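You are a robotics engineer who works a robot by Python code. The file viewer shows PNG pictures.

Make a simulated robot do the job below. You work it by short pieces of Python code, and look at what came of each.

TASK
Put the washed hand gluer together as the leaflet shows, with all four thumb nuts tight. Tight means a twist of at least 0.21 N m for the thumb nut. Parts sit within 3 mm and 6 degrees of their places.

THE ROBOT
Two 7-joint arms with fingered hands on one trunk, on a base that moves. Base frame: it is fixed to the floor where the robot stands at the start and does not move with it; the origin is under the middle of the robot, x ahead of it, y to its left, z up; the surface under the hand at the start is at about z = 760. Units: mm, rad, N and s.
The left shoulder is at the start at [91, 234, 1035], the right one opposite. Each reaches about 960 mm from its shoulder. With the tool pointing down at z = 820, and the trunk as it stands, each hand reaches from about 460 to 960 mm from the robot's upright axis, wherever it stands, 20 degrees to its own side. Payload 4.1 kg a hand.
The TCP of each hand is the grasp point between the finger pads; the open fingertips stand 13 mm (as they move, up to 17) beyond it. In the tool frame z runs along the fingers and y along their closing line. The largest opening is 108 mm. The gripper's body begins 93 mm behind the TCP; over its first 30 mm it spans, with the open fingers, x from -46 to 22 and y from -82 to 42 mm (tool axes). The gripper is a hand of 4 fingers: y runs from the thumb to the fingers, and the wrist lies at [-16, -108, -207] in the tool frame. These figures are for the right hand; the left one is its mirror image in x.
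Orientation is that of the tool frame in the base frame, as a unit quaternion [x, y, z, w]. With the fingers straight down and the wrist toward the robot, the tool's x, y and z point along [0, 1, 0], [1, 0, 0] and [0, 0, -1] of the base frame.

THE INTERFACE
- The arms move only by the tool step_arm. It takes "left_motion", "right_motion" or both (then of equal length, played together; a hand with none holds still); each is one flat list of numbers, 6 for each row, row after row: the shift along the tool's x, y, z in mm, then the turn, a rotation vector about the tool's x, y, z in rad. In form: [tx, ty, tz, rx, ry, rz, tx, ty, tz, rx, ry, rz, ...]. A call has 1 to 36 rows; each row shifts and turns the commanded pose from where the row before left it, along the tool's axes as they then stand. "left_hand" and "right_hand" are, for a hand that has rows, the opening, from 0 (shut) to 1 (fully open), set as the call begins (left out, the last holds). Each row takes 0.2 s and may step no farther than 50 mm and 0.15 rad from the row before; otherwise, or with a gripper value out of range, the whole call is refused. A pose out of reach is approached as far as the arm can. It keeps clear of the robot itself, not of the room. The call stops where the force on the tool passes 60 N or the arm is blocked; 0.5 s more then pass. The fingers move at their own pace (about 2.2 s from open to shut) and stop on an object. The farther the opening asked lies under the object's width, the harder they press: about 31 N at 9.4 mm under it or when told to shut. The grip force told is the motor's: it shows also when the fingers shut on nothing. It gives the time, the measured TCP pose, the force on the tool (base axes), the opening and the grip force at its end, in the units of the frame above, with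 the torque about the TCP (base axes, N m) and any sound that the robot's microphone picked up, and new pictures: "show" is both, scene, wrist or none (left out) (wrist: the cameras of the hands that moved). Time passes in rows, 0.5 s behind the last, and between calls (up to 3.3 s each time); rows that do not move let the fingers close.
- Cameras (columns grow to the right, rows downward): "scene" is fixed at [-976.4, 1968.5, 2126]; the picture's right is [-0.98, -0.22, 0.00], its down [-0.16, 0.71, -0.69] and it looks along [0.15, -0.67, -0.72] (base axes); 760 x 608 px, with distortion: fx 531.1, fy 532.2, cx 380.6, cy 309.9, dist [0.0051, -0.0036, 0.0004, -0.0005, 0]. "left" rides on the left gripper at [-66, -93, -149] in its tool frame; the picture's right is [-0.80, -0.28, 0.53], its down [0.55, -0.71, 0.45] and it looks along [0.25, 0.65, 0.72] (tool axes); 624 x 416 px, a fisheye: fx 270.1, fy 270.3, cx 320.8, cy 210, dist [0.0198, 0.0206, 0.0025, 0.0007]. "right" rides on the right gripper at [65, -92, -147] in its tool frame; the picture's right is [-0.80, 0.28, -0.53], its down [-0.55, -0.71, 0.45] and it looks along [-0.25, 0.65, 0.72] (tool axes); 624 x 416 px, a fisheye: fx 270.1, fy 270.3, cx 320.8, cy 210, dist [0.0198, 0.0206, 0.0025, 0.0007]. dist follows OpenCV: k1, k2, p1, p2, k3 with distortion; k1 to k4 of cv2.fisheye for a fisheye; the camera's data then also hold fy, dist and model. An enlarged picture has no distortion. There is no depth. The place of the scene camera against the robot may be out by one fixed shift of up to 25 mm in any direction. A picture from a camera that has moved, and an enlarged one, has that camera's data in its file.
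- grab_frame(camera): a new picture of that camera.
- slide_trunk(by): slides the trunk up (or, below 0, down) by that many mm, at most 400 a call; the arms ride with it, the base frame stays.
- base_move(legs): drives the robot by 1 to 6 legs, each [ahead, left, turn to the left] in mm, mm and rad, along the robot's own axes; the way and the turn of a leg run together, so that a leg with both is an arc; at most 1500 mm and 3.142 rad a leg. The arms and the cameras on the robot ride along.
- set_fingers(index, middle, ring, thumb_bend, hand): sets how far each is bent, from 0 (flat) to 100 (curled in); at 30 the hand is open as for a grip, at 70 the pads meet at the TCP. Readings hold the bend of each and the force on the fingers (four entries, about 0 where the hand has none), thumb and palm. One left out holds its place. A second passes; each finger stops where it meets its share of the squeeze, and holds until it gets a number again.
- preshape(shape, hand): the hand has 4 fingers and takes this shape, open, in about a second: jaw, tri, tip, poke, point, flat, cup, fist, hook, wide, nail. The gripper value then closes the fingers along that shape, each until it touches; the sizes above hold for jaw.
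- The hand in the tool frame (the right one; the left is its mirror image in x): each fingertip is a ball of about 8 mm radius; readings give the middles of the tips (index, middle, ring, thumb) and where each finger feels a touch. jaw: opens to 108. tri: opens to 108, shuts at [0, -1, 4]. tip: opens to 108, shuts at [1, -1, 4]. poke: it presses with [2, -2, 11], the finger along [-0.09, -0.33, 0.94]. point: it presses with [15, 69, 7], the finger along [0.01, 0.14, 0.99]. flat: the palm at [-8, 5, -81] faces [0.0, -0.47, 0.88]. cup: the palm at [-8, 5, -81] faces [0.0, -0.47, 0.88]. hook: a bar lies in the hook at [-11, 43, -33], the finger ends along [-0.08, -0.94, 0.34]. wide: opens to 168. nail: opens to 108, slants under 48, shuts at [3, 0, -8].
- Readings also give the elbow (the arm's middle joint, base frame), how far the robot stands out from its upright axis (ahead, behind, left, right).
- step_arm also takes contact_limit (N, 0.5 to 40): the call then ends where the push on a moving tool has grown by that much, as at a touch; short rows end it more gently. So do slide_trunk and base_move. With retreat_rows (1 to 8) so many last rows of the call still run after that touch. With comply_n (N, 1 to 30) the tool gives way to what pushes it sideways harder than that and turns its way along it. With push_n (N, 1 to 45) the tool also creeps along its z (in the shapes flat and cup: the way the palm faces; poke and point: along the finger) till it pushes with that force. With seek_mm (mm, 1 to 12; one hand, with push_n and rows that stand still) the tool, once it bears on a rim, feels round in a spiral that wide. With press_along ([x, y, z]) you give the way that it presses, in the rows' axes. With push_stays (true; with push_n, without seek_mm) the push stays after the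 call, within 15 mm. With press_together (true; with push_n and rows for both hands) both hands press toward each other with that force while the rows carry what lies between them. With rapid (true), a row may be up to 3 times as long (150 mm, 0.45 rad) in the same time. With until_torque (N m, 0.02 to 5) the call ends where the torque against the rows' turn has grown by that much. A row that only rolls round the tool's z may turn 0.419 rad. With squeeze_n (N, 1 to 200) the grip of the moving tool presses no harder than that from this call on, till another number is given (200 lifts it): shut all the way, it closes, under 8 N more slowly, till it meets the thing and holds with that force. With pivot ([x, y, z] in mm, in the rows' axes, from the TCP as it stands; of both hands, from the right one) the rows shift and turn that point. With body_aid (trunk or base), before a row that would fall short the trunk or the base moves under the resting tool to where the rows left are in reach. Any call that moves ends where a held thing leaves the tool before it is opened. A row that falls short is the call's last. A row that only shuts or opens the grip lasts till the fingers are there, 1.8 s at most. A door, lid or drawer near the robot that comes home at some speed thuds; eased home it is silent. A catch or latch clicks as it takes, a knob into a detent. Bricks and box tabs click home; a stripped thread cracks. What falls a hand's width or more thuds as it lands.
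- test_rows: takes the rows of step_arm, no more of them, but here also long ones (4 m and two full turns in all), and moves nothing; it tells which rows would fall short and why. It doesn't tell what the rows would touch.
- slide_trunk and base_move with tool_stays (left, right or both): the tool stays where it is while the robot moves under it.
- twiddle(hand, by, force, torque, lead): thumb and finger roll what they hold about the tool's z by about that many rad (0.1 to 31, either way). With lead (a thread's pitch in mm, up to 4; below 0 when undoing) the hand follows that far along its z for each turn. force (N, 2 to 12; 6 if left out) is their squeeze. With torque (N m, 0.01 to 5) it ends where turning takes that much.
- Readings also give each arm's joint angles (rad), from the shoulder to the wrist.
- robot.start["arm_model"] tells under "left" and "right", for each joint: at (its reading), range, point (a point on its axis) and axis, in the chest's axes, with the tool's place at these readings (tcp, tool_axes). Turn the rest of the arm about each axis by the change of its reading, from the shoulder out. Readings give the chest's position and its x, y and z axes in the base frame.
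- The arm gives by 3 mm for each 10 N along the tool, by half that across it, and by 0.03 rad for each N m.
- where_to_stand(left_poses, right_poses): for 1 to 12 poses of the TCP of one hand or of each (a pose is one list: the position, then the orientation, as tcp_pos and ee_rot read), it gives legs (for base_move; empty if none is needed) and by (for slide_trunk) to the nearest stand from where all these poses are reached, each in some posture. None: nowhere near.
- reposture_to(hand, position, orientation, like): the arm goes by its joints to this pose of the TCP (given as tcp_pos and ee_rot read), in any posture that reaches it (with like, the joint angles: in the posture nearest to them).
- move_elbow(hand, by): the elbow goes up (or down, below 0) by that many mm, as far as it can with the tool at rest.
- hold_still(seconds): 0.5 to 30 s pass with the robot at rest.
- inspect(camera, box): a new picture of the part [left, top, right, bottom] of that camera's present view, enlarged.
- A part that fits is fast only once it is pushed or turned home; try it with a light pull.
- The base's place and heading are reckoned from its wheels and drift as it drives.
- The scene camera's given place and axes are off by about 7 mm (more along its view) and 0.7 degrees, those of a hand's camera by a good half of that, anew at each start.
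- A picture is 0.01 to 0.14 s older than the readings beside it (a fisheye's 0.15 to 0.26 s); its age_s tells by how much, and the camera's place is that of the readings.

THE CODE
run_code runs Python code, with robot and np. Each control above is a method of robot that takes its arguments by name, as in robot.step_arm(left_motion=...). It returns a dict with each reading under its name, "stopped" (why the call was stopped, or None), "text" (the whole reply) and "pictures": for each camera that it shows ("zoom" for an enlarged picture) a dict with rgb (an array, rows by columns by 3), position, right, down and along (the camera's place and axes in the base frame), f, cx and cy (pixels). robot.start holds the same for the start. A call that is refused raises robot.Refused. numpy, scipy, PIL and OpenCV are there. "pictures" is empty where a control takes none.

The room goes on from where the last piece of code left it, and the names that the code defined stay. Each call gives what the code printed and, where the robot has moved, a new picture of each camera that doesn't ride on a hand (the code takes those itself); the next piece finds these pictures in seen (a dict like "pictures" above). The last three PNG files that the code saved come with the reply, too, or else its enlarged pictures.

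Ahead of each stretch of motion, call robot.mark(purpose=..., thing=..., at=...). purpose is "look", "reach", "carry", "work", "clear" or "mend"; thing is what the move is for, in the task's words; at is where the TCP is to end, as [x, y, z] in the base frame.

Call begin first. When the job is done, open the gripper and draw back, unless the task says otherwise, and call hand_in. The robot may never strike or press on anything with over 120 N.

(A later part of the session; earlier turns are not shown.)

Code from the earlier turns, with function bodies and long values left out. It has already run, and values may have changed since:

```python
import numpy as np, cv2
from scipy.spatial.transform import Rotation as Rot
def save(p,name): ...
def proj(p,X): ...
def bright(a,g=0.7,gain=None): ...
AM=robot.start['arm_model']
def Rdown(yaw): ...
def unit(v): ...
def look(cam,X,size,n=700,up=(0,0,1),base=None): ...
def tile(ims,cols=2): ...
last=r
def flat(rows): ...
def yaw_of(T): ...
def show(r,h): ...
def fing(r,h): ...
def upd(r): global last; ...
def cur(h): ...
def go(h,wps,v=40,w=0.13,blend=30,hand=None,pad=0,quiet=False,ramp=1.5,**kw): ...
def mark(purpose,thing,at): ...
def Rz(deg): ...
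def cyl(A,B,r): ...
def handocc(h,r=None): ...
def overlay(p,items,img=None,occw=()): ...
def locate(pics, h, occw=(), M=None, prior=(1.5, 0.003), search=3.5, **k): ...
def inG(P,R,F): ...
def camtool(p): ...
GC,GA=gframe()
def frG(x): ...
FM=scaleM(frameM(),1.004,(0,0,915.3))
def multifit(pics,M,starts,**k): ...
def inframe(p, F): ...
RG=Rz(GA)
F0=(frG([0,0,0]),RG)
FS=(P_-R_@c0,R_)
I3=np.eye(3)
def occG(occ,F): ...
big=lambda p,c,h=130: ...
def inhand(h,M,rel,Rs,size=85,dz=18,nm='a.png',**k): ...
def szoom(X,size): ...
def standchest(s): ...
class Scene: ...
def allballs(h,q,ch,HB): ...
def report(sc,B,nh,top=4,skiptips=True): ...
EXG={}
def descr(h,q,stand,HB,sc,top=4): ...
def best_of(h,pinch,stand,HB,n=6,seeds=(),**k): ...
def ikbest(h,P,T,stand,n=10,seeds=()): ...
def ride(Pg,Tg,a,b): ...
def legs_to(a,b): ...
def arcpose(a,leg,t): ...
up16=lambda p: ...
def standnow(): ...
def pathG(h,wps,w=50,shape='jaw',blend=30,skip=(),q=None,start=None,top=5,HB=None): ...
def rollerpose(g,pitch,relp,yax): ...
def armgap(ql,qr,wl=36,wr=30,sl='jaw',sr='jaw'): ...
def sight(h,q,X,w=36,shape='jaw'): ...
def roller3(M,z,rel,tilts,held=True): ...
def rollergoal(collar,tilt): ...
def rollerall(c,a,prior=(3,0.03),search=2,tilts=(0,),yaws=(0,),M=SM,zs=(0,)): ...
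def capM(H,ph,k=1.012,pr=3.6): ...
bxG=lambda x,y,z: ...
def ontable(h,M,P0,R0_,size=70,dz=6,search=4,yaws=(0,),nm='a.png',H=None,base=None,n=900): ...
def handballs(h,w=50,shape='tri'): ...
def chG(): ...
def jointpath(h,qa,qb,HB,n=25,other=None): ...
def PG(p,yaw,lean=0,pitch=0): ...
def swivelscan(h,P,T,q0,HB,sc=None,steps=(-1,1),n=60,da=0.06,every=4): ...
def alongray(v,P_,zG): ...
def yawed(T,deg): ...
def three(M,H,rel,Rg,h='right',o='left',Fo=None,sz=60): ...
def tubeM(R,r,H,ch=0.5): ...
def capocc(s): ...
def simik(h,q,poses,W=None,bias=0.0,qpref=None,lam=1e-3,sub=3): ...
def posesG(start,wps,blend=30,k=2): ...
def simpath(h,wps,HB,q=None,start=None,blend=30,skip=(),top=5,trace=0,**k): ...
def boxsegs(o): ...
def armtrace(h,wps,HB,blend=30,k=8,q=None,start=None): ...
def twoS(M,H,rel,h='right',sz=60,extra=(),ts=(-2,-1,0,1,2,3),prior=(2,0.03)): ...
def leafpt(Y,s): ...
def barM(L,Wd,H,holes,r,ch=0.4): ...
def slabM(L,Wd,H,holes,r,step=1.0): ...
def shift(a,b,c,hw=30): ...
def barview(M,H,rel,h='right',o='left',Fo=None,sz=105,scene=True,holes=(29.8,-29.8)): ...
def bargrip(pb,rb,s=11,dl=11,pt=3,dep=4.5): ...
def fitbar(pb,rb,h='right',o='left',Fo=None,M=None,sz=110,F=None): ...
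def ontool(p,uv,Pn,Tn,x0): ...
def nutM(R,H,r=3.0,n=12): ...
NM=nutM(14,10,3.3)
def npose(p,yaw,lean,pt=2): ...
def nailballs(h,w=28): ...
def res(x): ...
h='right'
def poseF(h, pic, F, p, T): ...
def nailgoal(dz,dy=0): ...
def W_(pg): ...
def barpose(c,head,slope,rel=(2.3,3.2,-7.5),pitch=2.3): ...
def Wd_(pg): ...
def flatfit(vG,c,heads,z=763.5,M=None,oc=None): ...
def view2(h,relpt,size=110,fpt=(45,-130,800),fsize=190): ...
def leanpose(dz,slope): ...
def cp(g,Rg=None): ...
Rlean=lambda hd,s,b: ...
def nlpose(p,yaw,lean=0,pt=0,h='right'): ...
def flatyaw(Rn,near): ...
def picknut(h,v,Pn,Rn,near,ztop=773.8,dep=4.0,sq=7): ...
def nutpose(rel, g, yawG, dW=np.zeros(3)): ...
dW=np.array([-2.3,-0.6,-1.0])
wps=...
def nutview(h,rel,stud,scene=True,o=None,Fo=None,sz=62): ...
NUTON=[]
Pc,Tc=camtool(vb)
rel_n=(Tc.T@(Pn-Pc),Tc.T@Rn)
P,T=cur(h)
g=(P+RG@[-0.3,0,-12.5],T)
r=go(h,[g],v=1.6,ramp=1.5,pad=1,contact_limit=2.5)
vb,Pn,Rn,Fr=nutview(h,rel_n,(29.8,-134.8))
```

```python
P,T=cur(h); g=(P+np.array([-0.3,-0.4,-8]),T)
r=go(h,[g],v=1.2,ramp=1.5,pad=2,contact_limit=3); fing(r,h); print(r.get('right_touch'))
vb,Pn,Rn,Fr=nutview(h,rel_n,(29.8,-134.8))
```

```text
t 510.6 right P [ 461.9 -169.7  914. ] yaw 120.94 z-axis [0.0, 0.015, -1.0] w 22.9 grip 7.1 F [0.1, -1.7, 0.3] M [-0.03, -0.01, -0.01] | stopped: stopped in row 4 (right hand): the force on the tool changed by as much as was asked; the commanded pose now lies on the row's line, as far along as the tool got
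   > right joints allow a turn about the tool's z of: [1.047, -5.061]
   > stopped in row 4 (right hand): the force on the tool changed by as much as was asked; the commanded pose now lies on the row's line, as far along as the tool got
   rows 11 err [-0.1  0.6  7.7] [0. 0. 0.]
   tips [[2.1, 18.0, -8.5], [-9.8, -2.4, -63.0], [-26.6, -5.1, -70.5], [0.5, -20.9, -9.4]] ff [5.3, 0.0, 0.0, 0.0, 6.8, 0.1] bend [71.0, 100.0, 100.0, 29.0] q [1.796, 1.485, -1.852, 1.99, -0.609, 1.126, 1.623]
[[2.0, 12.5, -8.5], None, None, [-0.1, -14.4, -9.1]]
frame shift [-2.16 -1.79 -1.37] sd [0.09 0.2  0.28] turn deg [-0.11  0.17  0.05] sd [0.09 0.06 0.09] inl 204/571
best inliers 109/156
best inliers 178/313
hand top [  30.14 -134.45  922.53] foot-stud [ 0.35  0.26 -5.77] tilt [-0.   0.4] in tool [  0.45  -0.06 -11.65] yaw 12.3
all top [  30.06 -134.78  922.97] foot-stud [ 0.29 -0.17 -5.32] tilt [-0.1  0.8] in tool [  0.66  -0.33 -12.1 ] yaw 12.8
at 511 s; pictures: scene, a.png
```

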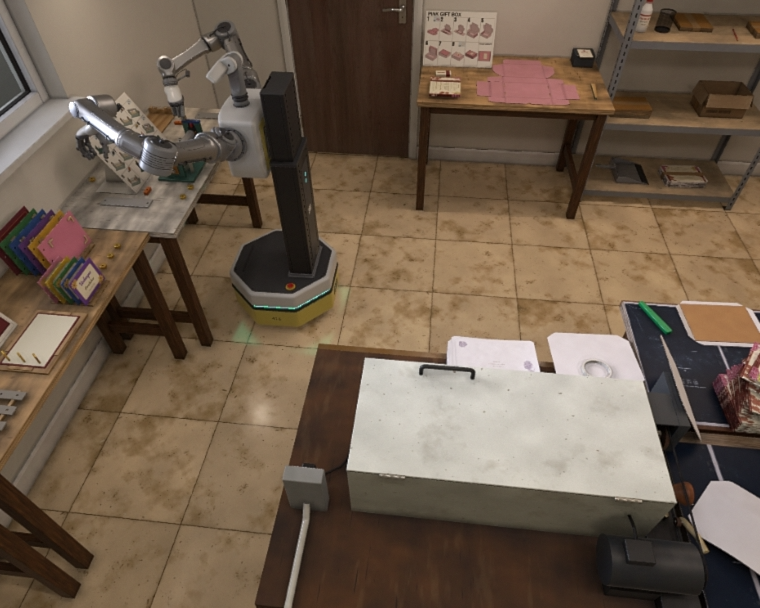

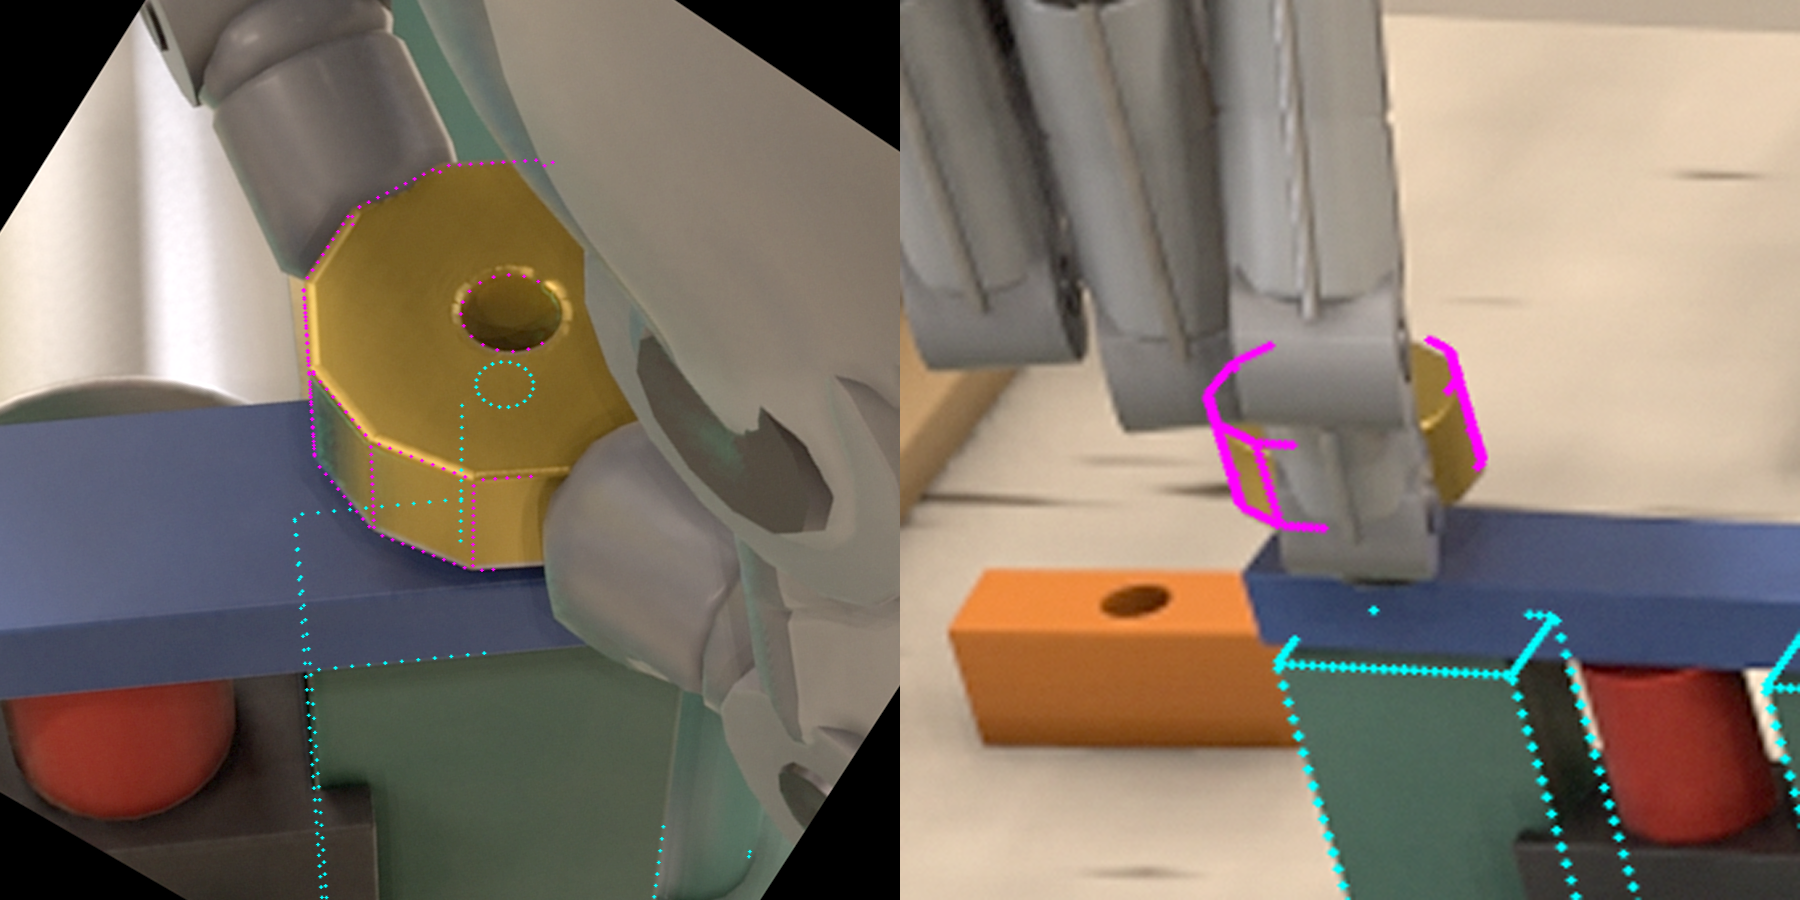

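```python
mark('work','first thumb nut',cur(h)[0]-[0,0,6])
r=upd(robot.twiddle(hand=h,by=6.3,lead=1.0,torque=0.1)); show(r,h); fing(r,h)
P,T=cur(h); rel_x=(T.T@(Pn-[0,0,1]-P),rel_n[1])
vb,Pn,Rn,Fr=nutview(h,rel_x,(29.8,-134.8))
```

```text
t 537.9 right P [ 463.1 -171.2  912.3] yaw 120.11 z-axis [-0.001, 0.02, -1.0] w 31.0 grip 0.1 F [-0.7, -0.1, 0.5] M [-0.01, -0.01, 0.01] | stopped: None
   > fingers rolled: 6.301
   > strokes: 3
   tips [[1.0, 24.1, -7.0], [-10.0, -3.9, -52.1], [-26.3, -8.7, -59.9], [-0.2, -24.0, -9.0]] ff [0.0, 0.0, 0.0, 0.1, 0.1, 0.1] bend [65.0, 93.0, 95.0, 30.0] q [1.52, 1.487, -1.494, 1.976, -0.702, 1.203, 1.744]
frame shift [-2.06 -1.26 -1.23] sd [0.08 0.2  0.28] turn deg [0.03 0.25 0.03] sd [0.1  0.07 0.09] inl 213/538
best inliers 130/173
best inliers 177/334
hand top [  30.02 -134.8   922.23] foot-stud [ 0.24 -0.03 -6.07] tilt [-0.1  0.1] in tool [ -0.3    0.59 -11.72] yaw 20.2
all top [  30.01 -134.58  921.9 ] foot-stud [ 0.15  0.2  -6.4 ] tilt [0.3 0.1] in tool [ -0.38   0.79 -11.38] yaw 18.9
at 538 s; pictures: scene, a.png
```

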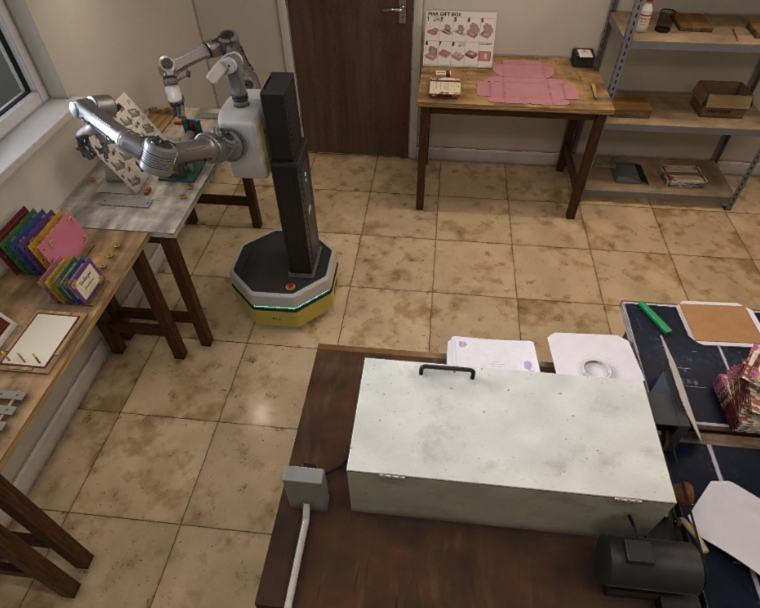

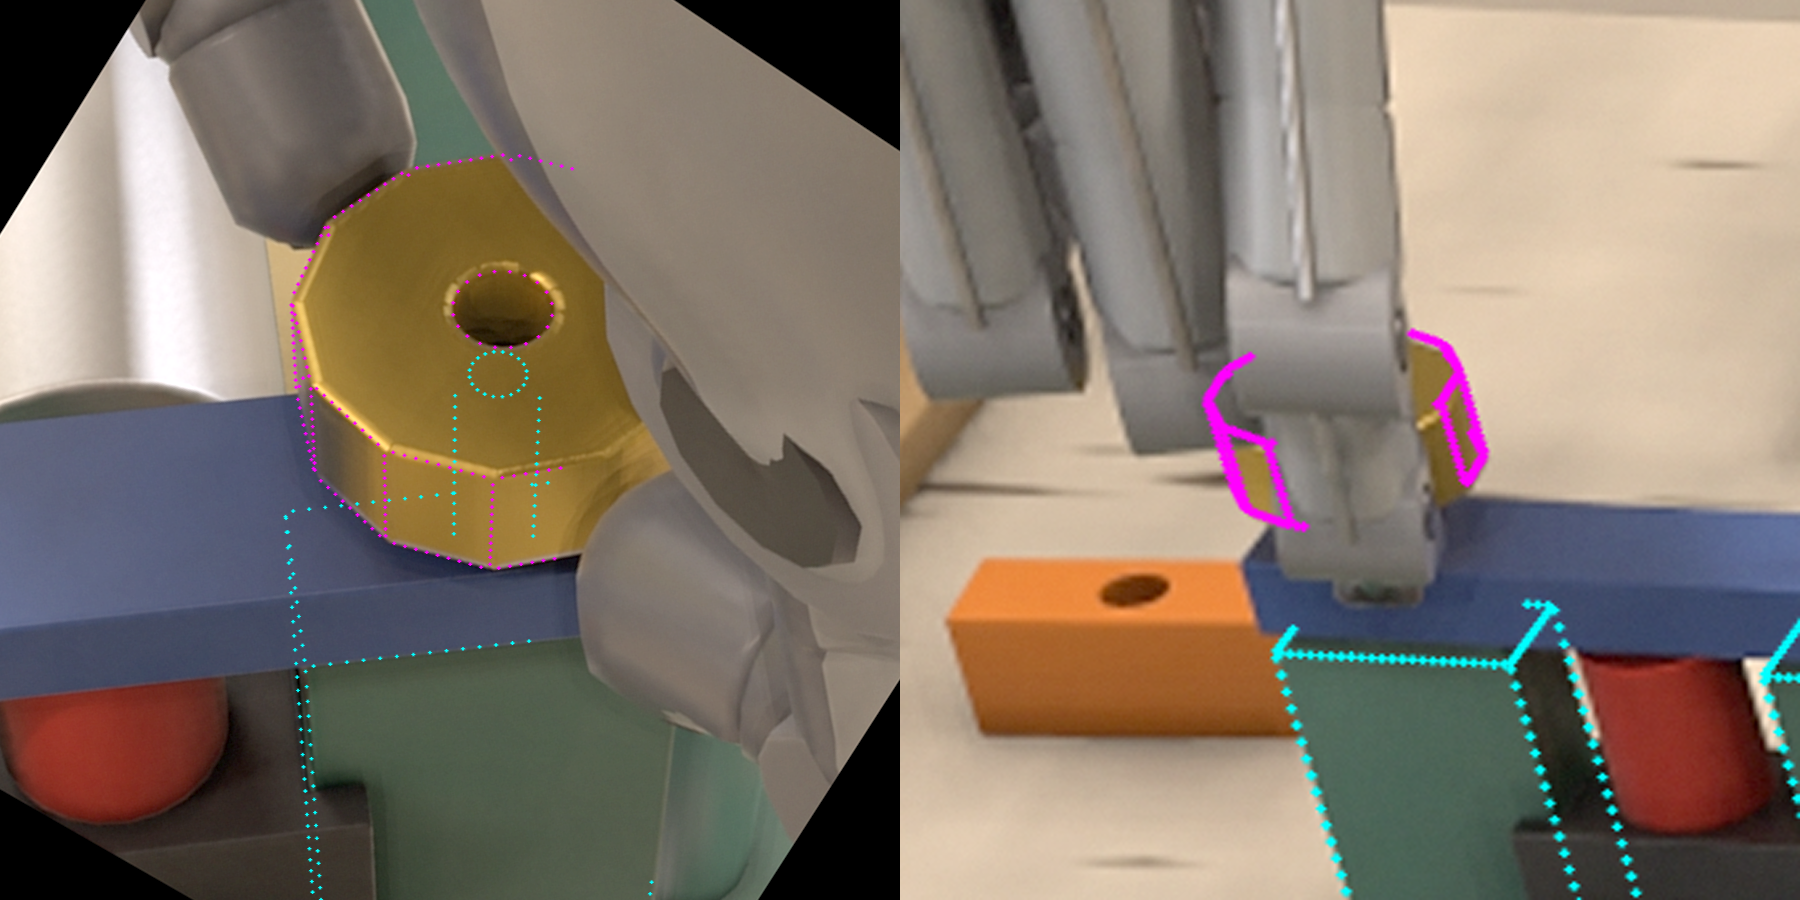

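```python
print(r['text'][-1500:])
EXG.pop('nut4',None)
P,T=cur(h)
def sweepcheck(h,c,y0,y1,HB,q=None,skip=(),n=19):
    q=np.array(last[h+'_joint angles']) if q is None else q
    ys=np.linspace(y0,y1,int(abs(y1-y0)/3)+1); ps=[(np.array(c,float),Rdown(y)) for y in ys]; Q=simik(h,q,ps); sc_=Scene(skip); rg=np.array(AM[h]['range'])
    for i in list(range(0,len(Q),10))+[len(Q)-1]:
        p_,t_,B,pts=allballs(h,Q[i],chG(),HB)
        print(round(ys[i]),np.round(Q[i],2),'mg %.2f'%np.minimum(Q[i]-rg[:,0],rg[:,1]-Q[i]).min(),'elb',np.round(pts[3]).astype(int),'arm',[(d,n) for d,n,j in report(sc_,B[len(HB):],0,1)],'hand',report(sc_,B[:len(HB)],len(HB),2))
    return Q[-1]
q=sweepcheck(h,[29.8,-134.8,906.7],115,334.5,nailballs(h,31),skip=('stud+1-1',))
q=sweepcheck(h,[29.8,-134.8,906.7],334.5,64.5,nailballs(h,23),q=q,skip=('stud+1-1',))
save(bright(szoom(frG([60,0,850]),700)),'b.png')
```

```text
t: 537.9
left_tcp_pos: [477.5, 419.6, 1058.6]
left_ee_rot: [0.693, 0.721, 0.001, 0.003]
left_wrist_force: [0.0, 0.5, 0.2]
left_mean force: [-0.13, -0.04, -0.01]
left_moment: [-0.04, -0.01, 0.0]
left_width: 36.1
left_finger_force: 0.1
left_shape: jaw
left_bend: [57.0, 57.0, 57.0, 56.0]
left_finger forces: [0.1, 0.0, 0.1, 0.1, 0.0, 0.1]
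left_fingertips: [[-8.6, 23.9, 4.1], [9.7, 25.2, 3.8], [27.4, 24.3, -0.3], [2.8, -24.5, 2.7]]
left_joint angles: [2.286, 1.765, -1.873, 1.904, -1.381, 1.199, -2.653]
left_elbow: [81.6, 595.1, 1197.7]
right_tcp_pos: [465.9, -160.8, 912.3]
right_ee_rot: [-0.262, 0.965, 0.01, 0.002]
right_wrist_force: [-0.7, -0.1, 0.5]
right_mean force: [-0.12, -0.07, 0.57]
right_moment: [-0.01, -0.01, 0.01]
right_width: 31.0
right_finger_force: 0.1
right_shape: nail
right_bend: [65.0, 93.0, 95.0, 30.0]
right_finger forces: [0.0, 0.0, 0.0, 0.1, 0.1, 0.1]
right_fingertips: [[1.0, 24.1, -7.0], [-10.0, -3.9, -52.1], [-26.3, -8.7, -59.9], [-0.2, -24.0, -9.0]]
right_joint angles: [1.52, 1.487, -1.494, 1.976, -0.702, 1.203, 1.744]
right_elbow: [335.3, -522.4, 1133.4]
trunk travel left (down, up): [-525.0, 415.0]
robot x, y, heading: [6.8, 7.1, 0.118]
stands out: [583.0, 289.0, 659.0, 644.0]
chest position: [11.3, 5.4, 1015.8]
chest axes: [[0.9928, 0.1201, -0.0031], [-0.1201, 0.9928, -0.0002], [0.003, 0.0006, 1.0]]
fingers rolled: 6.301
strokes: 3
115 [ 1.53  1.46 -1.5   1.96 -0.72  1.22  1.75] mg 0.56 elb [-129 -477 1127] arm [(166.1, 'leaflet')] hand [(8.0, 'barR', 0), (15.5, 'post+1-1', 0)]
145 [ 1.54  1.3  -1.47  1.84 -0.73  1.52  1.38] mg 0.48 elb [ -79 -445 1118] arm [(111.9, 'leaflet')] hand [(3.4, 'barR', 0), (12.6, 'post+1-1', 0)]
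175 [ 1.57  1.16 -1.45  1.79 -0.82  1.78  1.04] mg 0.22 elb [ -40 -410 1116] arm [(79.4, 'leaflet')] hand [(3.0, 'barR', 0), (5.9, 'stud-1-1', 3)]
205 [ 1.6   1.06 -1.42  1.81 -0.97  1.98  0.69] mg 0.02 elb [ -14 -378 1117] arm [(90.1, 'leaflet')] hand [(3.4, 'barR', 0), (12.6, 'post+1-1', 0)]
235 [ 1.73  1.02 -1.53  1.91 -1.14  2.01  0.26] mg 0.00 elb [  -9 -355 1153] arm [(127.7, 'leaflet')] hand [(4.5, 'barR', 0), (12.2, 'post+1-1', 0)]
265 [ 1.81  1.03 -1.53  2.06 -1.35  2.01 -0.16] mg 0.00 elb [ -16 -349 1177] arm [(180.8, 'leaflet')] hand [(10.3, 'barR', 34), (17.5, 'post+1-1', 0)]
295 [ 1.83  1.1  -1.47  2.23 -1.56  1.94 -0.58] mg 0.07 elb [ -33 -368 1185] arm [(174.9, 'stud-1-1')] hand [(8.0, 'barR', 0), (15.5, 'post+1-1', 0)]
325 [ 1.81  1.25 -1.4   2.38 -1.74  1.74 -1.07] mg 0.14 elb [ -72 -411 1186] arm [(164.5, 'stud-1-1')] hand [(4.7, 'barR', 34), (13.1, 'post+1-1', 0)]
334 [ 1.8   1.31 -1.38  2.41 -1.77  1.65 -1.23] mg 0.11 elb [ -89 -427 1183] arm [(162.8, 'stud-1-1')] hand [(3.9, 'barR', 34), (13.2, 'post+1-1', 34)]
334 [ 1.8   1.31 -1.38  2.41 -1.77  1.65 -1.23] mg 0.11 elb [ -89 -427 1183] arm [(162.8, 'stud-1-1')] hand [(3.7, 'barR', 34), (11.9, 'post+1-1', 0)]
304 [ 1.82  1.13 -1.44  2.28 -1.62  1.89 -0.72] mg 0.11 elb [ -42 -379 1186] arm [(171.1, 'stud-1-1')] hand [(4.6, 'barR', 0), (12.8, 'post+1-1', 0)]
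274 [ 1.81  1.04 -1.51  2.11 -1.42  2.   -0.28] mg 0.01 elb [ -19 -353 1178] arm [(184.1, 'stud-1-1')] hand [(7.2, 'barR', 0), (14.9, 'post+1-1', 0)]
244 [ 1.79  1.02 -1.58  1.95 -1.19  2.    0.12] mg 0.01 elb [ -13 -349 1170] arm [(143.2, 'leaflet')] hand [(6.2, 'barR', 34), (14.3, 'post+1-1', 34)]
214 [ 1.77  1.06 -1.63  1.84 -0.98  1.92  0.49] mg 0.09 elb [ -19 -363 1162] arm [(101.9, 'leaflet')] hand [(3.6, 'barR', 0), (12.0, 'post+1-1', 0)]
184 [ 1.74  1.15 -1.68  1.8  -0.8   1.76  0.84] mg 0.25 elb [ -38 -391 1157] arm [(83.2, 'leaflet')] hand [(3.0, 'barR', 0), (10.6, 'stud-1-1', 3)]
154 [ 1.73  1.27 -1.72  1.83 -0.67  1.53  1.18] mg 0.48 elb [ -72 -426 1155] arm [(104.1, 'leaflet')] hand [(3.0, 'barR', 0), (11.6, 'post+1-1', 0)]
124 [ 1.73  1.42 -1.76  1.93 -0.63  1.25  1.53] mg 0.58 elb [-118 -460 1157] arm [(154.6, 'leaflet')] hand [(4.6, 'barR', 0), (12.8, 'post+1-1', 0)]
94 [ 1.77  1.57 -1.81  2.06 -0.71  0.94  1.97] mg 0.45 elb [-169 -485 1162] arm [(186.0, 'barR')] hand [(7.2, 'barR', 0), (14.9, 'post+1-1', 0)]
64 [ 1.91  1.66 -1.91  2.2  -1.01  0.71  2.65] mg 0.32 elb [-207 -495 1173] arm [(182.3, 'stud-1-1')] hand [(6.2, 'barR', 34), (14.3, 'post+1-1', 34)]
64 [ 1.91  1.66 -1.91  2.2  -1.01  0.71  2.65] mg 0.32 elb [-207 -495 1173] arm [(182.3, 'stud-1-1')] hand [(6.2, 'barR', 34), (14.3, 'post+1-1', 34)]
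at 538 s; pictures: b.png
```

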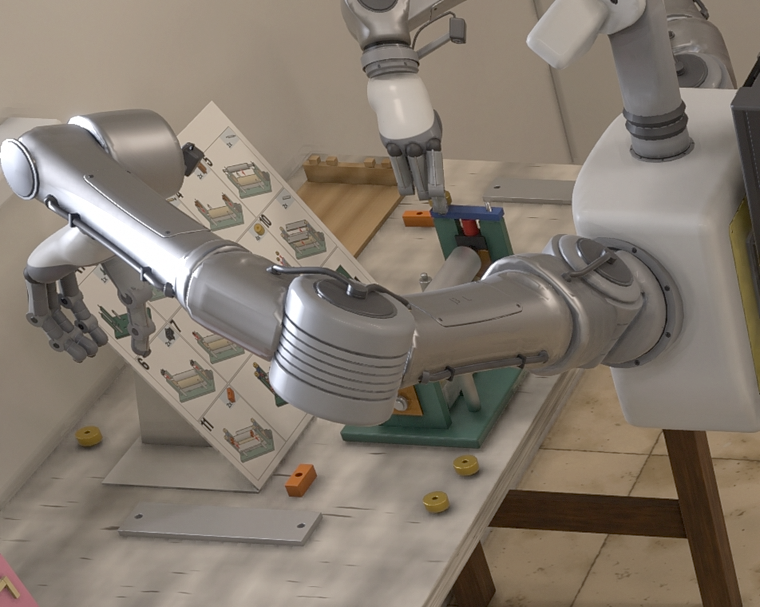

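```python
rows=[[0,0,0,0,0,-0.32]]*12+[[0,0,0.05,0,0,0.337]]*14
print(robot.test_rows(right_motion=flat(rows))['text'])
print(AM['right']['range'])
```

```text
every row is in reach
right fingertips at the last pose, as now bent (base frame): [[472.0, -138.0, 919.0], [473.0, -169.0, 963.0], [488.0, -179.0, 971.0], [457.0, -183.0, 920.0]]
[[-1.15192, 2.96706], [-0.40143, 2.56563], [-2.56563, 2.56563], [0.03491, 2.51327], [-2.86234, 2.86234], [-2.00713, 2.00713], [-3.00197, 3.00197]]
at 538 s; pictures: scene
```

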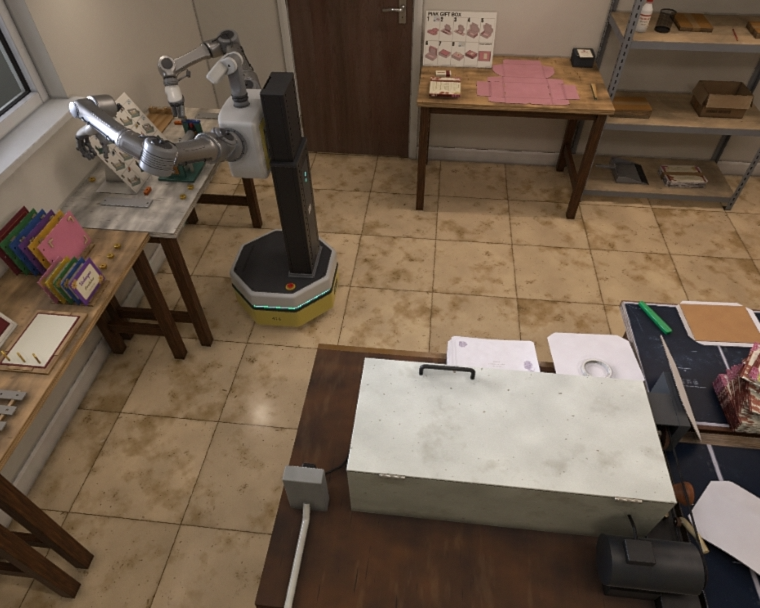

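```python
_chG=chG
def withtrunk(dz):
    global chG
    chG=(lambda: (_chG()[0]+[0,0,dz],_chG()[1]))
def sweepsum(h,c,ys,q):
    rg=np.array(AM[h]['range']); out=[]
    ps=[(np.array(c,float),Rdown(y)) for y in ys]; Q=simik(h,q,ps); m=np.minimum(Q-rg[:,0],rg[:,1]-Q); dq=np.abs(np.diff(Q[3:],axis=0)).max(0)/np.radians(3)
    return Q,np.round(m.min(0),2),np.round(dq,1)
for dz in (0,60,100,140):
    withtrunk(dz)
    for c in ([29.8,-134.8,907],[-29.8,-134.8,907]):
        q0=simik(h,last['right_joint angles'],[(np.array(c,float),Rdown(115))]*10)[-1]
        Q,m,dq=sweepsum(h,c,np.r_[np.arange(115,335,3),np.arange(335,64,-3),np.arange(65,335,3)],q0); print(dz,c[0],'margins',m,'rates',dq,'q6 min %.2f'%Q[:,5].min())
chG=_chG
```

```text
0 29.8 margins [1.06 0.9  0.66 0.1  1.09 0.   0.37] rates [0.3 0.4 0.3 0.3 0.8 0.6 1.6] q6 min 0.71
0 -29.8 margins [1.1  0.78 0.74 0.   1.18 0.   0.26] rates [0.3 0.5 0.2 0.3 0.8 0.6 1.6] q6 min 0.74
60 29.8 margins [1.29 0.94 0.87 0.06 0.93 0.   0.32] rates [0.3 0.4 0.2 0.4 0.9 0.6 1.7] q6 min 0.64
60 -29.8 margins [1.31 0.83 0.91 0.   0.99 0.   0.21] rates [0.3 0.5 0.1 0.3 1.  0.6 1.8] q6 min 0.63
100 29.8 margins [1.3  0.98 0.86 0.05 0.82 0.06 0.3 ] rates [0.4 0.4 0.3 0.4 1.1 0.7 1.9] q6 min 0.56
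100 -29.8 margins [1.29 0.87 0.86 0.   0.85 0.06 0.18] rates [0.3 0.5 0.2 0.3 1.2 0.6 2.1] q6 min 0.55
140 29.8 margins [1.28 1.02 0.79 0.06 0.71 0.14 0.3 ] rates [0.5 0.3 0.4 0.4 1.3 0.7 2.2] q6 min 0.48
140 -29.8 margins [1.25 0.93 0.76 0.   0.71 0.14 0.12] rates [0.4 0.4 0.3 0.3 1.5 0.6 2.5] q6 min 0.46
at 538 s; pictures: none, as the robot has not moved
```

```python
def prof(total,vmax=0.3):
    n=2
    while True:
        k=np.arange(n)+0.5; sp=np.minimum(1,np.minimum(k,n-k)/1.6)
        if sp.sum()*vmax>=abs(total): return sp/sp.sum()*total
        n+=1
def yawG(h): return yaw_of(cur(h)[1])-GA
def swing(h,ang,dP=np.zeros(3),level=False,vmax=0.3,lead0=1):
    # rows that roll the tool by ang (rad, + = clockwise from above) while the TCP shifts by dP (W)
    P,T=cur(h); rows=[np.zeros(6) for _ in range(lead0)]
    if level:
        Tl=Rdown(yaw_of(T)); rv=Rot.from_matrix(T.T@Tl).as_rotvec(); rows[-1][3:]=rv; T=Tl
    a=prof(ang,vmax)
    for x in a:
        rows.append(np.r_[T.T@(np.array(dP)*x/ang),0,0,x]); T=T@Rot.from_rotvec([0,0,x]).as_matrix()
    return np.array(rows)
def line(r,h,tag=''):
    P,T=cur(h); print(tag,'t %.1f'%r['t'],np.round(P,1),'yawG %.1f'%(yawG(h)%360),'tilt',np.round(np.degrees(T[:2,2]),1),'w',r[h+'_width'],'g',r[h+'_finger_force'],'F',r[h+'_wrist_force'],'Mz',r[h+'_moment'][2],'q6 %.2f'%r[h+'_joint angles'][5],(r['stopped'] or '')[:110])
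Pc,Tc=camtool(vb); P,T=cur(h)
AX=P+(Pn-Pc)+T@(Tc.T@(Pn-Pc))-(Pn-Pc)-T@[0.3,0,0]; AX[2]=P[2]; print(np.round(AX-P,2))
ZMIN=908.8
def stroke(h,y0,y1,sq=7,ut=0.08,vmax=0.3,opn=0.29):
    global AX
    P,T=cur(h); back=np.radians(((y0-yawG(h))%360))
    if back>0.05 and back<6.0:
        r=upd(robot.step_arm(**{h+'_motion':flat(swing(h,-back,AX-P if np.linalg.norm(AX-P)>0.9 else np.zeros(3),level=abs(T[2,2])<np.cos(0.012),vmax=vmax,lead0=2)),h+'_hand':opn})); line(r,h,'back ')
        if r['stopped']: return r
    ang=np.radians(y0-y1); dz=min(ang/2/np.pi,max(0,AX[2]-ZMIN)); AX=AX-[0,0,dz]
    r=upd(robot.step_arm(**{h+'_motion':flat(swing(h,ang,[0,0,-dz],vmax=vmax,lead0=3)),h+'_hand':0.0},squeeze_n=sq,until_torque=ut)); line(r,h,'turn ')
    return r
r=stroke(h,214.5,64.5)
if not r['stopped']: r=stroke(h,214.5,64.5)
fing(r,h); print(r.get('right_touch'))
P,T=cur(h); rel_x=(T.T@(Pn-[0,0,0.8]-P),T.T@Rn)
vb,Pn,Rn,Fr=nutview(h,rel_x,(29.8,-134.8))
```

```text
[0.21 0.79 0.  ]
back  t 541.1 [ 461.7 -171.8  912.8] yawG 214.7 tilt [-0.1  0. ] w 31.0 g 0.1 F [-0.2, -0.6, 0.3] Mz 0.01 q6 1.89 
turn  t 545.0 [ 462.2 -171.1  910.8] yawG 64.8 tilt [-0.  -0.1] w 21.6 g 6.9 F [-0.5, 2.7, 0.2] Mz -0.02 q6 0.70 
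back  t 549.0 [ 464.1 -170.6  913.4] yawG 214.2 tilt [-0.3 -0. ] w 30.7 g 0.1 F [0.0, -0.6, 0.0] Mz 0.01 q6 1.84 
turn  t 552.9 [ 462.4 -170.9  914.4] yawG 64.4 tilt [-0.2  0. ] w 22.1 g 3.0 F [-1.1, -0.6, 0.2] Mz 0.03 q6 0.67 
   tips [[1.8, 18.1, -7.6], [-9.7, -2.5, -62.7], [-26.9, -5.1, -70.7], [-0.3, -18.3, -9.0]] ff [4.3, 0.1, 0.1, 0.0, 5.0, 0.0] bend [71.0, 100.0, 100.0, 29.0] q [2.079, 1.663, -2.112, 2.208, -0.969, 0.674, 2.599]
[[1.8, 12.5, -7.7], None, None, [-0.2, -12.3, -9.0]]
frame shift [-1.81 -1.38  0.73] sd [0.09 0.14 0.39] turn deg [-0.15 -0.04 -0.68] sd [0.08 0.05 0.06] inl 311/530
best inliers 116/146
best inliers 209/338
hand top [  30.91 -134.39  918.15] foot-stud [  1.08   0.37 -10.15] tilt [0.1 0.2] in tool [  0.77   0.98 -10.02] yaw 10.8
all top [  30.06 -134.98  919.64] foot-stud [ 0.42 -0.39 -8.66] tilt [-0.7  1. ] in tool [  1.3    0.1  -11.51] yaw 11.8
at 553 s; pictures: scene, a.png
```

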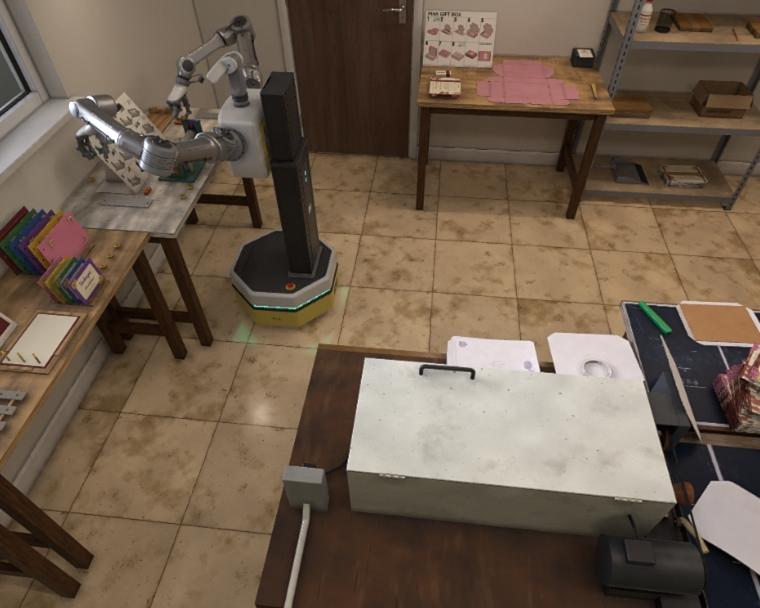

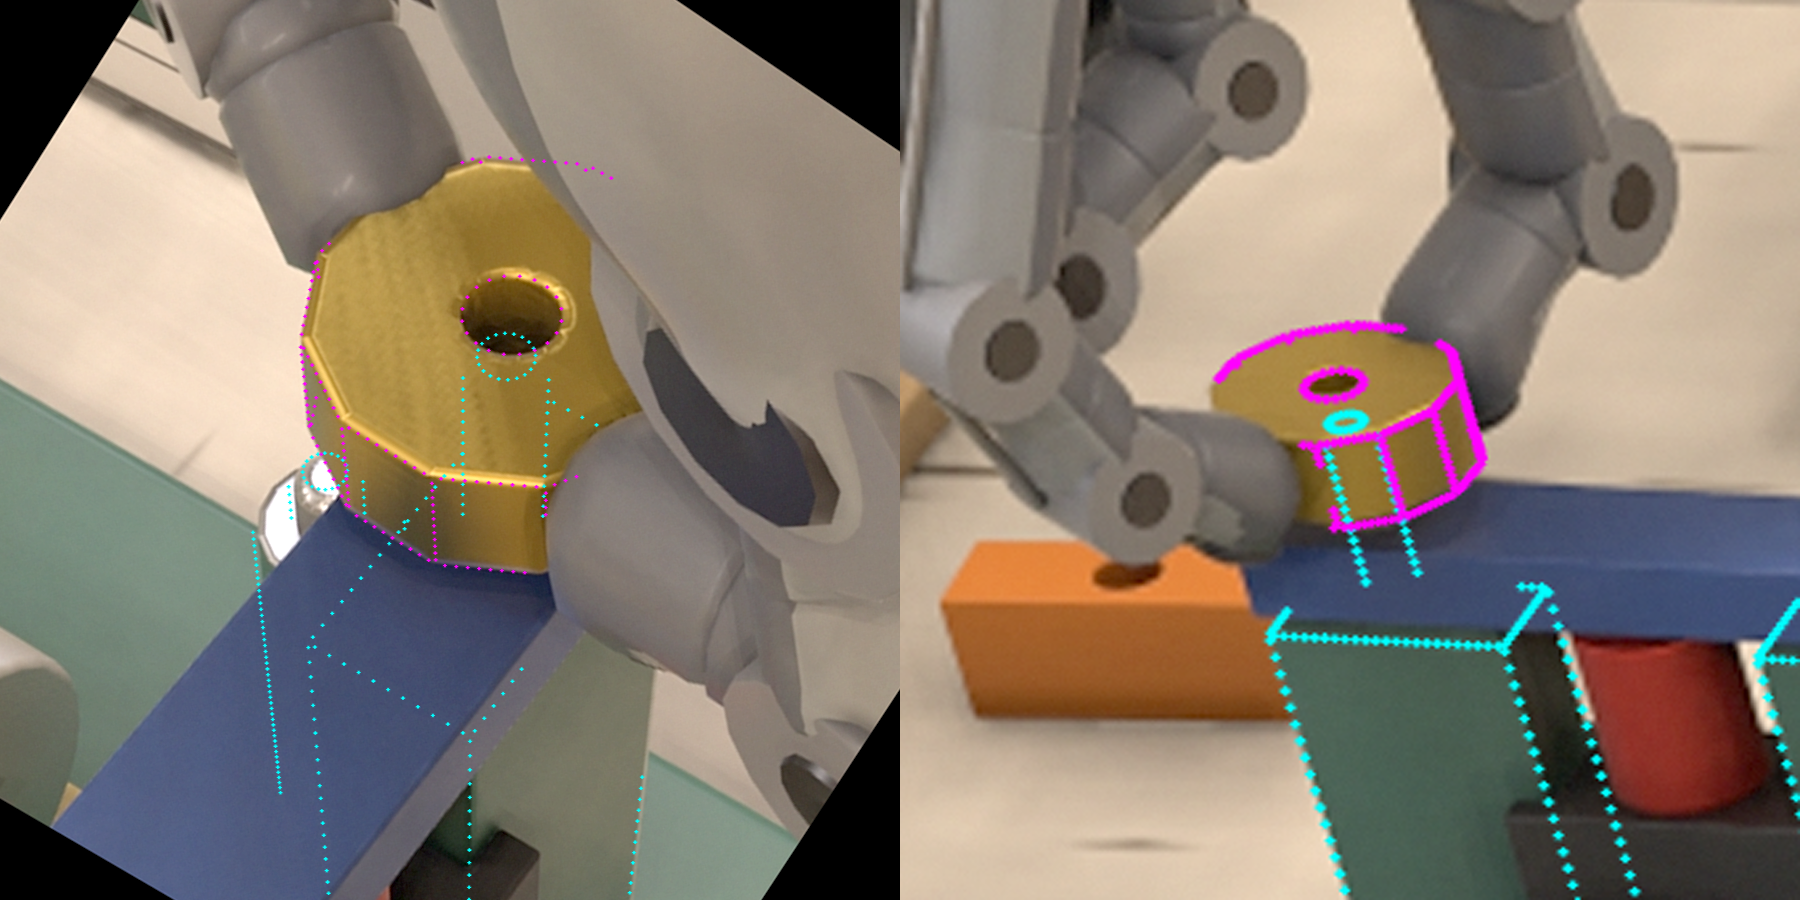

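```python
def nutz(h,stud,z0,pics=None,nm=None):
    sG=inframe(szoom(frG([stud[0],stud[1],912]),100),FS); oc=occG(handocc(h),F0)
    p_,r_=multifit([sG],NM,[(np.array([stud[0],stud[1],z0+dz]),Rz(a)) for dz in (-1.5,0,1) for a in (0,10,20)],prior=([0.15,0.15,2.0],[0.002,0.002,0.1]),search=0,occw=oc)
    print('   nut top',np.round(p_,2),'phase %.1f'%(np.degrees(np.arctan2(r_[1,0],r_[0,0]))%30))
    if nm: save(cv2.resize(np.asarray(big(overlay(sG,[(FM,np.zeros(3),I3),(NM,p_,r_)],occw=oc),np.clip(proj(sG,p_-[0,0,8])[0],170,[590,437]),170)),(900,900)),nm)
    return p_[2]
def stroke(h,y0,y1,dz=0,sq=7,ut=0.08,vmax=0.33,opn=0.29,dP=np.zeros(3)):
    P,T=cur(h); back=np.radians(((y0-yawG(h))%360))
    if back>0.05 and back<6.0:
        r=upd(robot.step_arm(**{h+'_motion':flat(swing(h,-back,dP,level=abs(T[2,2])<np.cos(0.014),vmax=vmax,lead0=2)),h+'_hand':opn})); line(r,h,'back ')
        if r['stopped']: return r
    ang=np.radians(y0-y1)
    r=upd(robot.step_arm(**{h+'_motion':flat(swing(h,ang,[0,0,-dz],vmax=vmax,lead0=3)),h+'_hand':0.0},squeeze_n=sq,until_torque=ut)); line(r,h,'turn ')
    return r
z=nutz(h,(29.8,-134.8),919.6)
for dz in (0.9,0.7):
    r=stroke(h,214.5,64.5,dz=dz)
    z=nutz(h,(29.8,-134.8),z-0.7,nm='b.png')
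    if r['stopped']: break
fing(r,h); print(r.get('right_touch'))
P,T=cur(h); rel_x=(np.array([1,0,-10.5]),T.T@Rn)
vb,Pn,Rn,Fr=nutview(h,rel_x,(29.8,-134.8),scene=False)
```

```text
best inliers 82/190
   nut top [  29.9  -134.75  920.09] phase 11.6
back  t 556.6 [ 463.6 -170.7  913.8] yawG 214.6 tilt [-0.5  0.1] w 30.2 g 0.1 F [0.3, -0.1, 0.9] Mz 0.05 q6 1.85 
turn  t 560.3 [ 464.1 -170.7  912.5] yawG 63.9 tilt [-0.1  0.1] w 21.8 g 6.9 F [-3.0, -0.4, 0.9] Mz 0.04 q6 0.66 
best inliers 80/202
   nut top [  29.85 -134.77  919.71] phase 1.5
back  t 564.2 [ 463.3 -171.   912.4] yawG 215.1 tilt [-0.2 -0.2] w 31.6 g 0.0 F [0.5, 0.7, -0.8] Mz 0.02 q6 1.84 
turn  t 567.9 [ 462.4 -171.1  910.8] yawG 64.8 tilt [-0.4  0.2] w 21.7 g 6.5 F [-2.3, 0.6, -0.2] Mz 0.03 q6 0.66 
best inliers 91/201
   nut top [  29.9  -134.75  919.32] phase 12.4
   tips [[1.9, 17.5, -7.1], [-8.9, -2.4, -62.4], [-26.1, -5.4, -71.6], [-0.3, -17.9, -8.5]] ff [4.9, 0.0, 0.0, 0.0, 5.4, 0.0] bend [71.0, 100.0, 100.0, 29.0] q [2.089, 1.658, -2.138, 2.206, -0.953, 0.661, 2.574]
[[2.5, 13.3, -7.2], None, None, [-0.2, -12.6, -8.7]]
frame shift [-0.55  1.9  -2.14] sd [0.1  0.23 0.5 ] turn deg [ 0.14  0.08 -0.58] sd [0.1  0.06 0.08] inl 183/516
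best inliers 126/161
hand top [  30.01 -137.32  921.69] foot-stud [ 0.18 -2.7  -6.61] tilt [0.1 0.8] in tool [  0.41   0.84 -10.98] yaw 11.6
all top [  30.01 -137.32  921.69] foot-stud [ 0.18 -2.7  -6.61] tilt [0.1 0.8] in tool [  0.41   0.84 -10.98] yaw 11.6
at 568 s; pictures: scene, b.png, a.png
```

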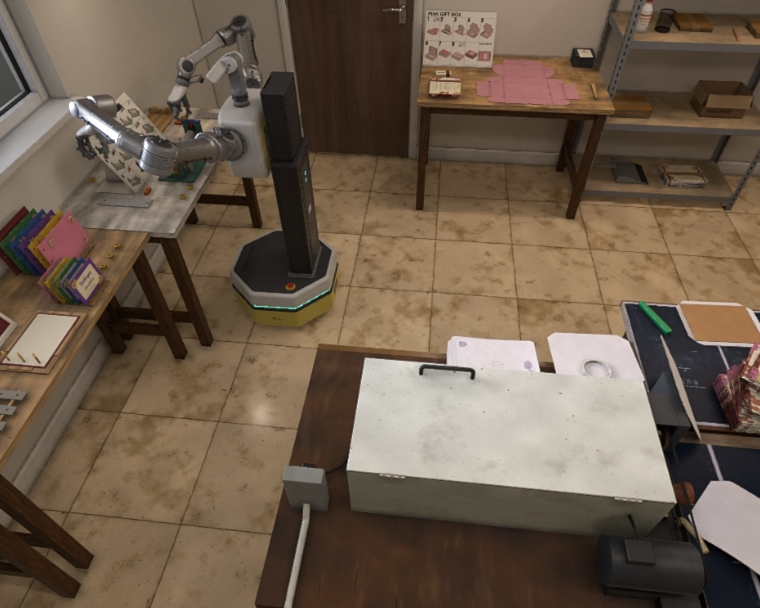

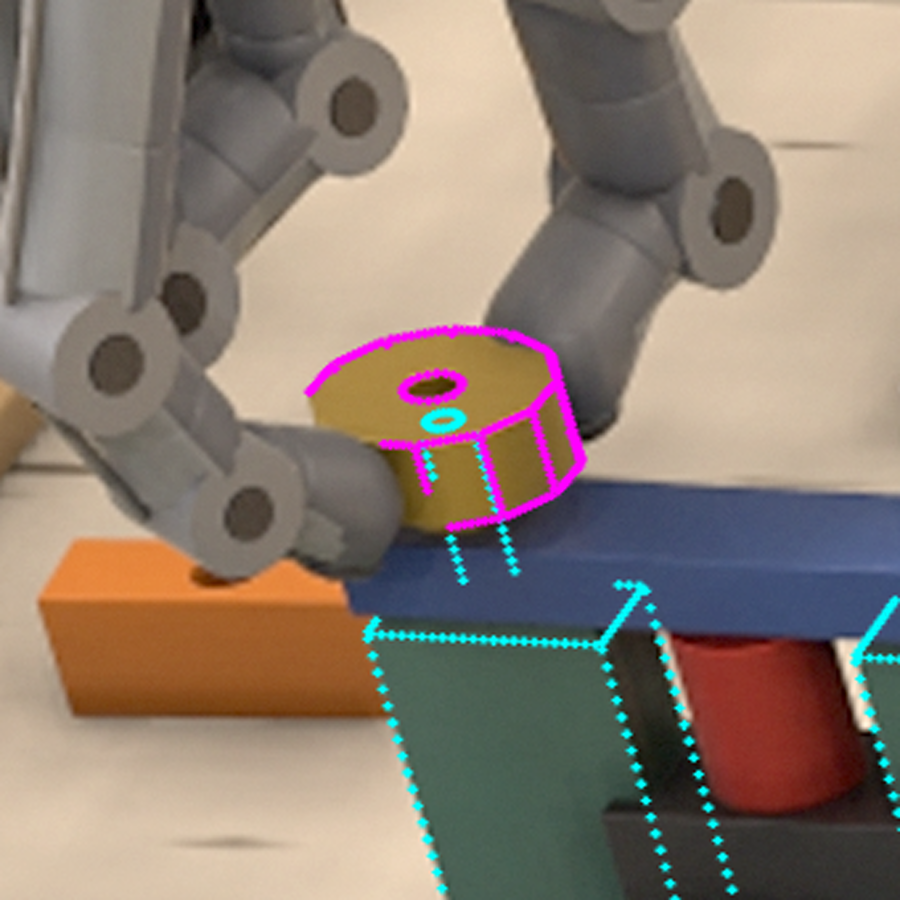

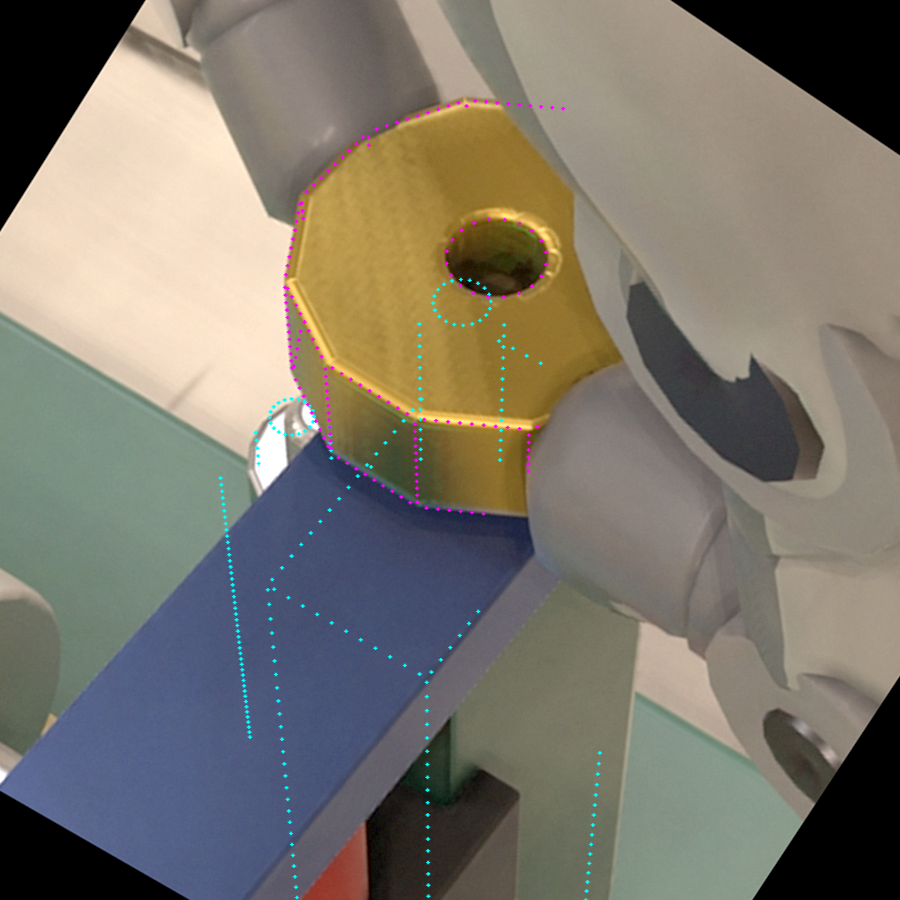

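```python
def stroke(h,y0,y1,dz=0,sq=7,ut=0.08,vmax=0.38,opn=0.29,dP=np.zeros(3)):
    P,T=cur(h); back=np.radians(((y0-yawG(h))%360))
    if back>0.05 and back<6.0:
        lv=abs(T[2,2])<np.cos(0.014)
        r=upd(robot.step_arm(**{h+'_motion':flat(swing(h,-back,dP,level=lv,vmax=vmax,lead0=2 if lv else 1)),h+'_hand':opn})); line(r,h,'back ')
        if r['stopped']: return r
    ang=np.radians(y0-y1)
    r=upd(robot.step_arm(**{h+'_motion':flat(swing(h,ang,[0,0,-dz],vmax=vmax,lead0=1)),h+'_hand':0.0},squeeze_n=sq,until_torque=ut)); line(r,h,'turn ')
    return r
for i,dz in enumerate((0.5,0.3,0,0)):
    r=stroke(h,244.5,64.5,dz=dz,dP=np.array([-0.4,0,0])*(i==0))
    z0=z; z=nutz(h,(29.8,-134.8),z-0.5,nm='b.png')
    if r['stopped'] or z0-z<0.25: break
fing(r,h); print(r.get('right_touch'))
```

```text
back  t 571.4 [ 463.6 -171.2  911.6] yawG 244.6 tilt [-0.  -0.2] w 31.2 g 0.0 F [0.4, -0.2, 0.2] Mz 0.02 q6 1.78 
turn  t 574.7 [ 462.9 -170.3  911.1] yawG 64.4 tilt [-0.3  0.2] w 21.3 g 7.3 F [-4.2, -0.6, 0.8] Mz -0.01 q6 0.65 
best inliers 86/209
   nut top [  29.79 -134.81  918.88] phase 13.5
back  t 579.0 [ 462.7 -170.8  911.5] yawG 244.8 tilt [-0.2  0.2] w 31.6 g 0.1 F [0.5, 0.7, -1.2] Mz 0.01 q6 1.81 
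turn  t 582.2 [ 462.7 -170.4  910.9] yawG 64.4 tilt [-0.2  0. ] w 21.8 g 6.7 F [-2.6, -0.3, -0.3] Mz 0.05 q6 0.65 
best inliers 96/209
   nut top [  29.83 -134.79  918.37] phase 16.0
back  t 586.0 [ 461.6 -170.   910.4] yawG 244.7 tilt [-0.  -0.1] w 30.2 g 0.1 F [-0.7, 0.2, -0.3] Mz 0.02 q6 1.80 
turn  t 589.2 [ 461.3 -170.2  910.6] yawG 64.7 tilt [-0.1  0. ] w 21.3 g 7.1 F [-2.7, -0.5, -0.3] Mz 0.04 q6 0.65 
best inliers 86/195
   nut top [  29.85 -134.77  917.84] phase 17.9
back  t 592.8 [ 463.7 -169.6  911. ] yawG 244.7 tilt [-0.2  0. ] w 32.3 g 0.1 F [-0.2, -0.4, 0.4] Mz 0.03 q6 1.81 
turn  t 595.7 [ 462.9 -170.6  910.5] yawG 129.1 tilt [-0.7 -0.4] w 21.7 g 6.9 F [-1.5, 0.1, -0.3] Mz 0.0 q6 1.21 stopped in row 8 (right hand): the torque grew by the amount asked; the commanded pose is now the measured one
best inliers 44/146
   nut top [  29.84 -134.78  918.28] phase 13.6
   tips [[1.7, 18.4, -6.8], [-9.0, -2.3, -64.1], [-27.7, -4.1, -70.3], [0.0, -18.5, -9.5]] ff [7.2, 0.1, 0.0, 0.1, 6.4, 0.0] bend [71.0, 100.0, 100.0, 29.0] q [1.986, 1.377, -2.108, 1.937, -0.518, 1.213, 1.34]
[[1.1, 12.8, -6.9], None, None, [1.7, -12.7, -8.6]]
at 596 s; pictures: scene, b.png
```

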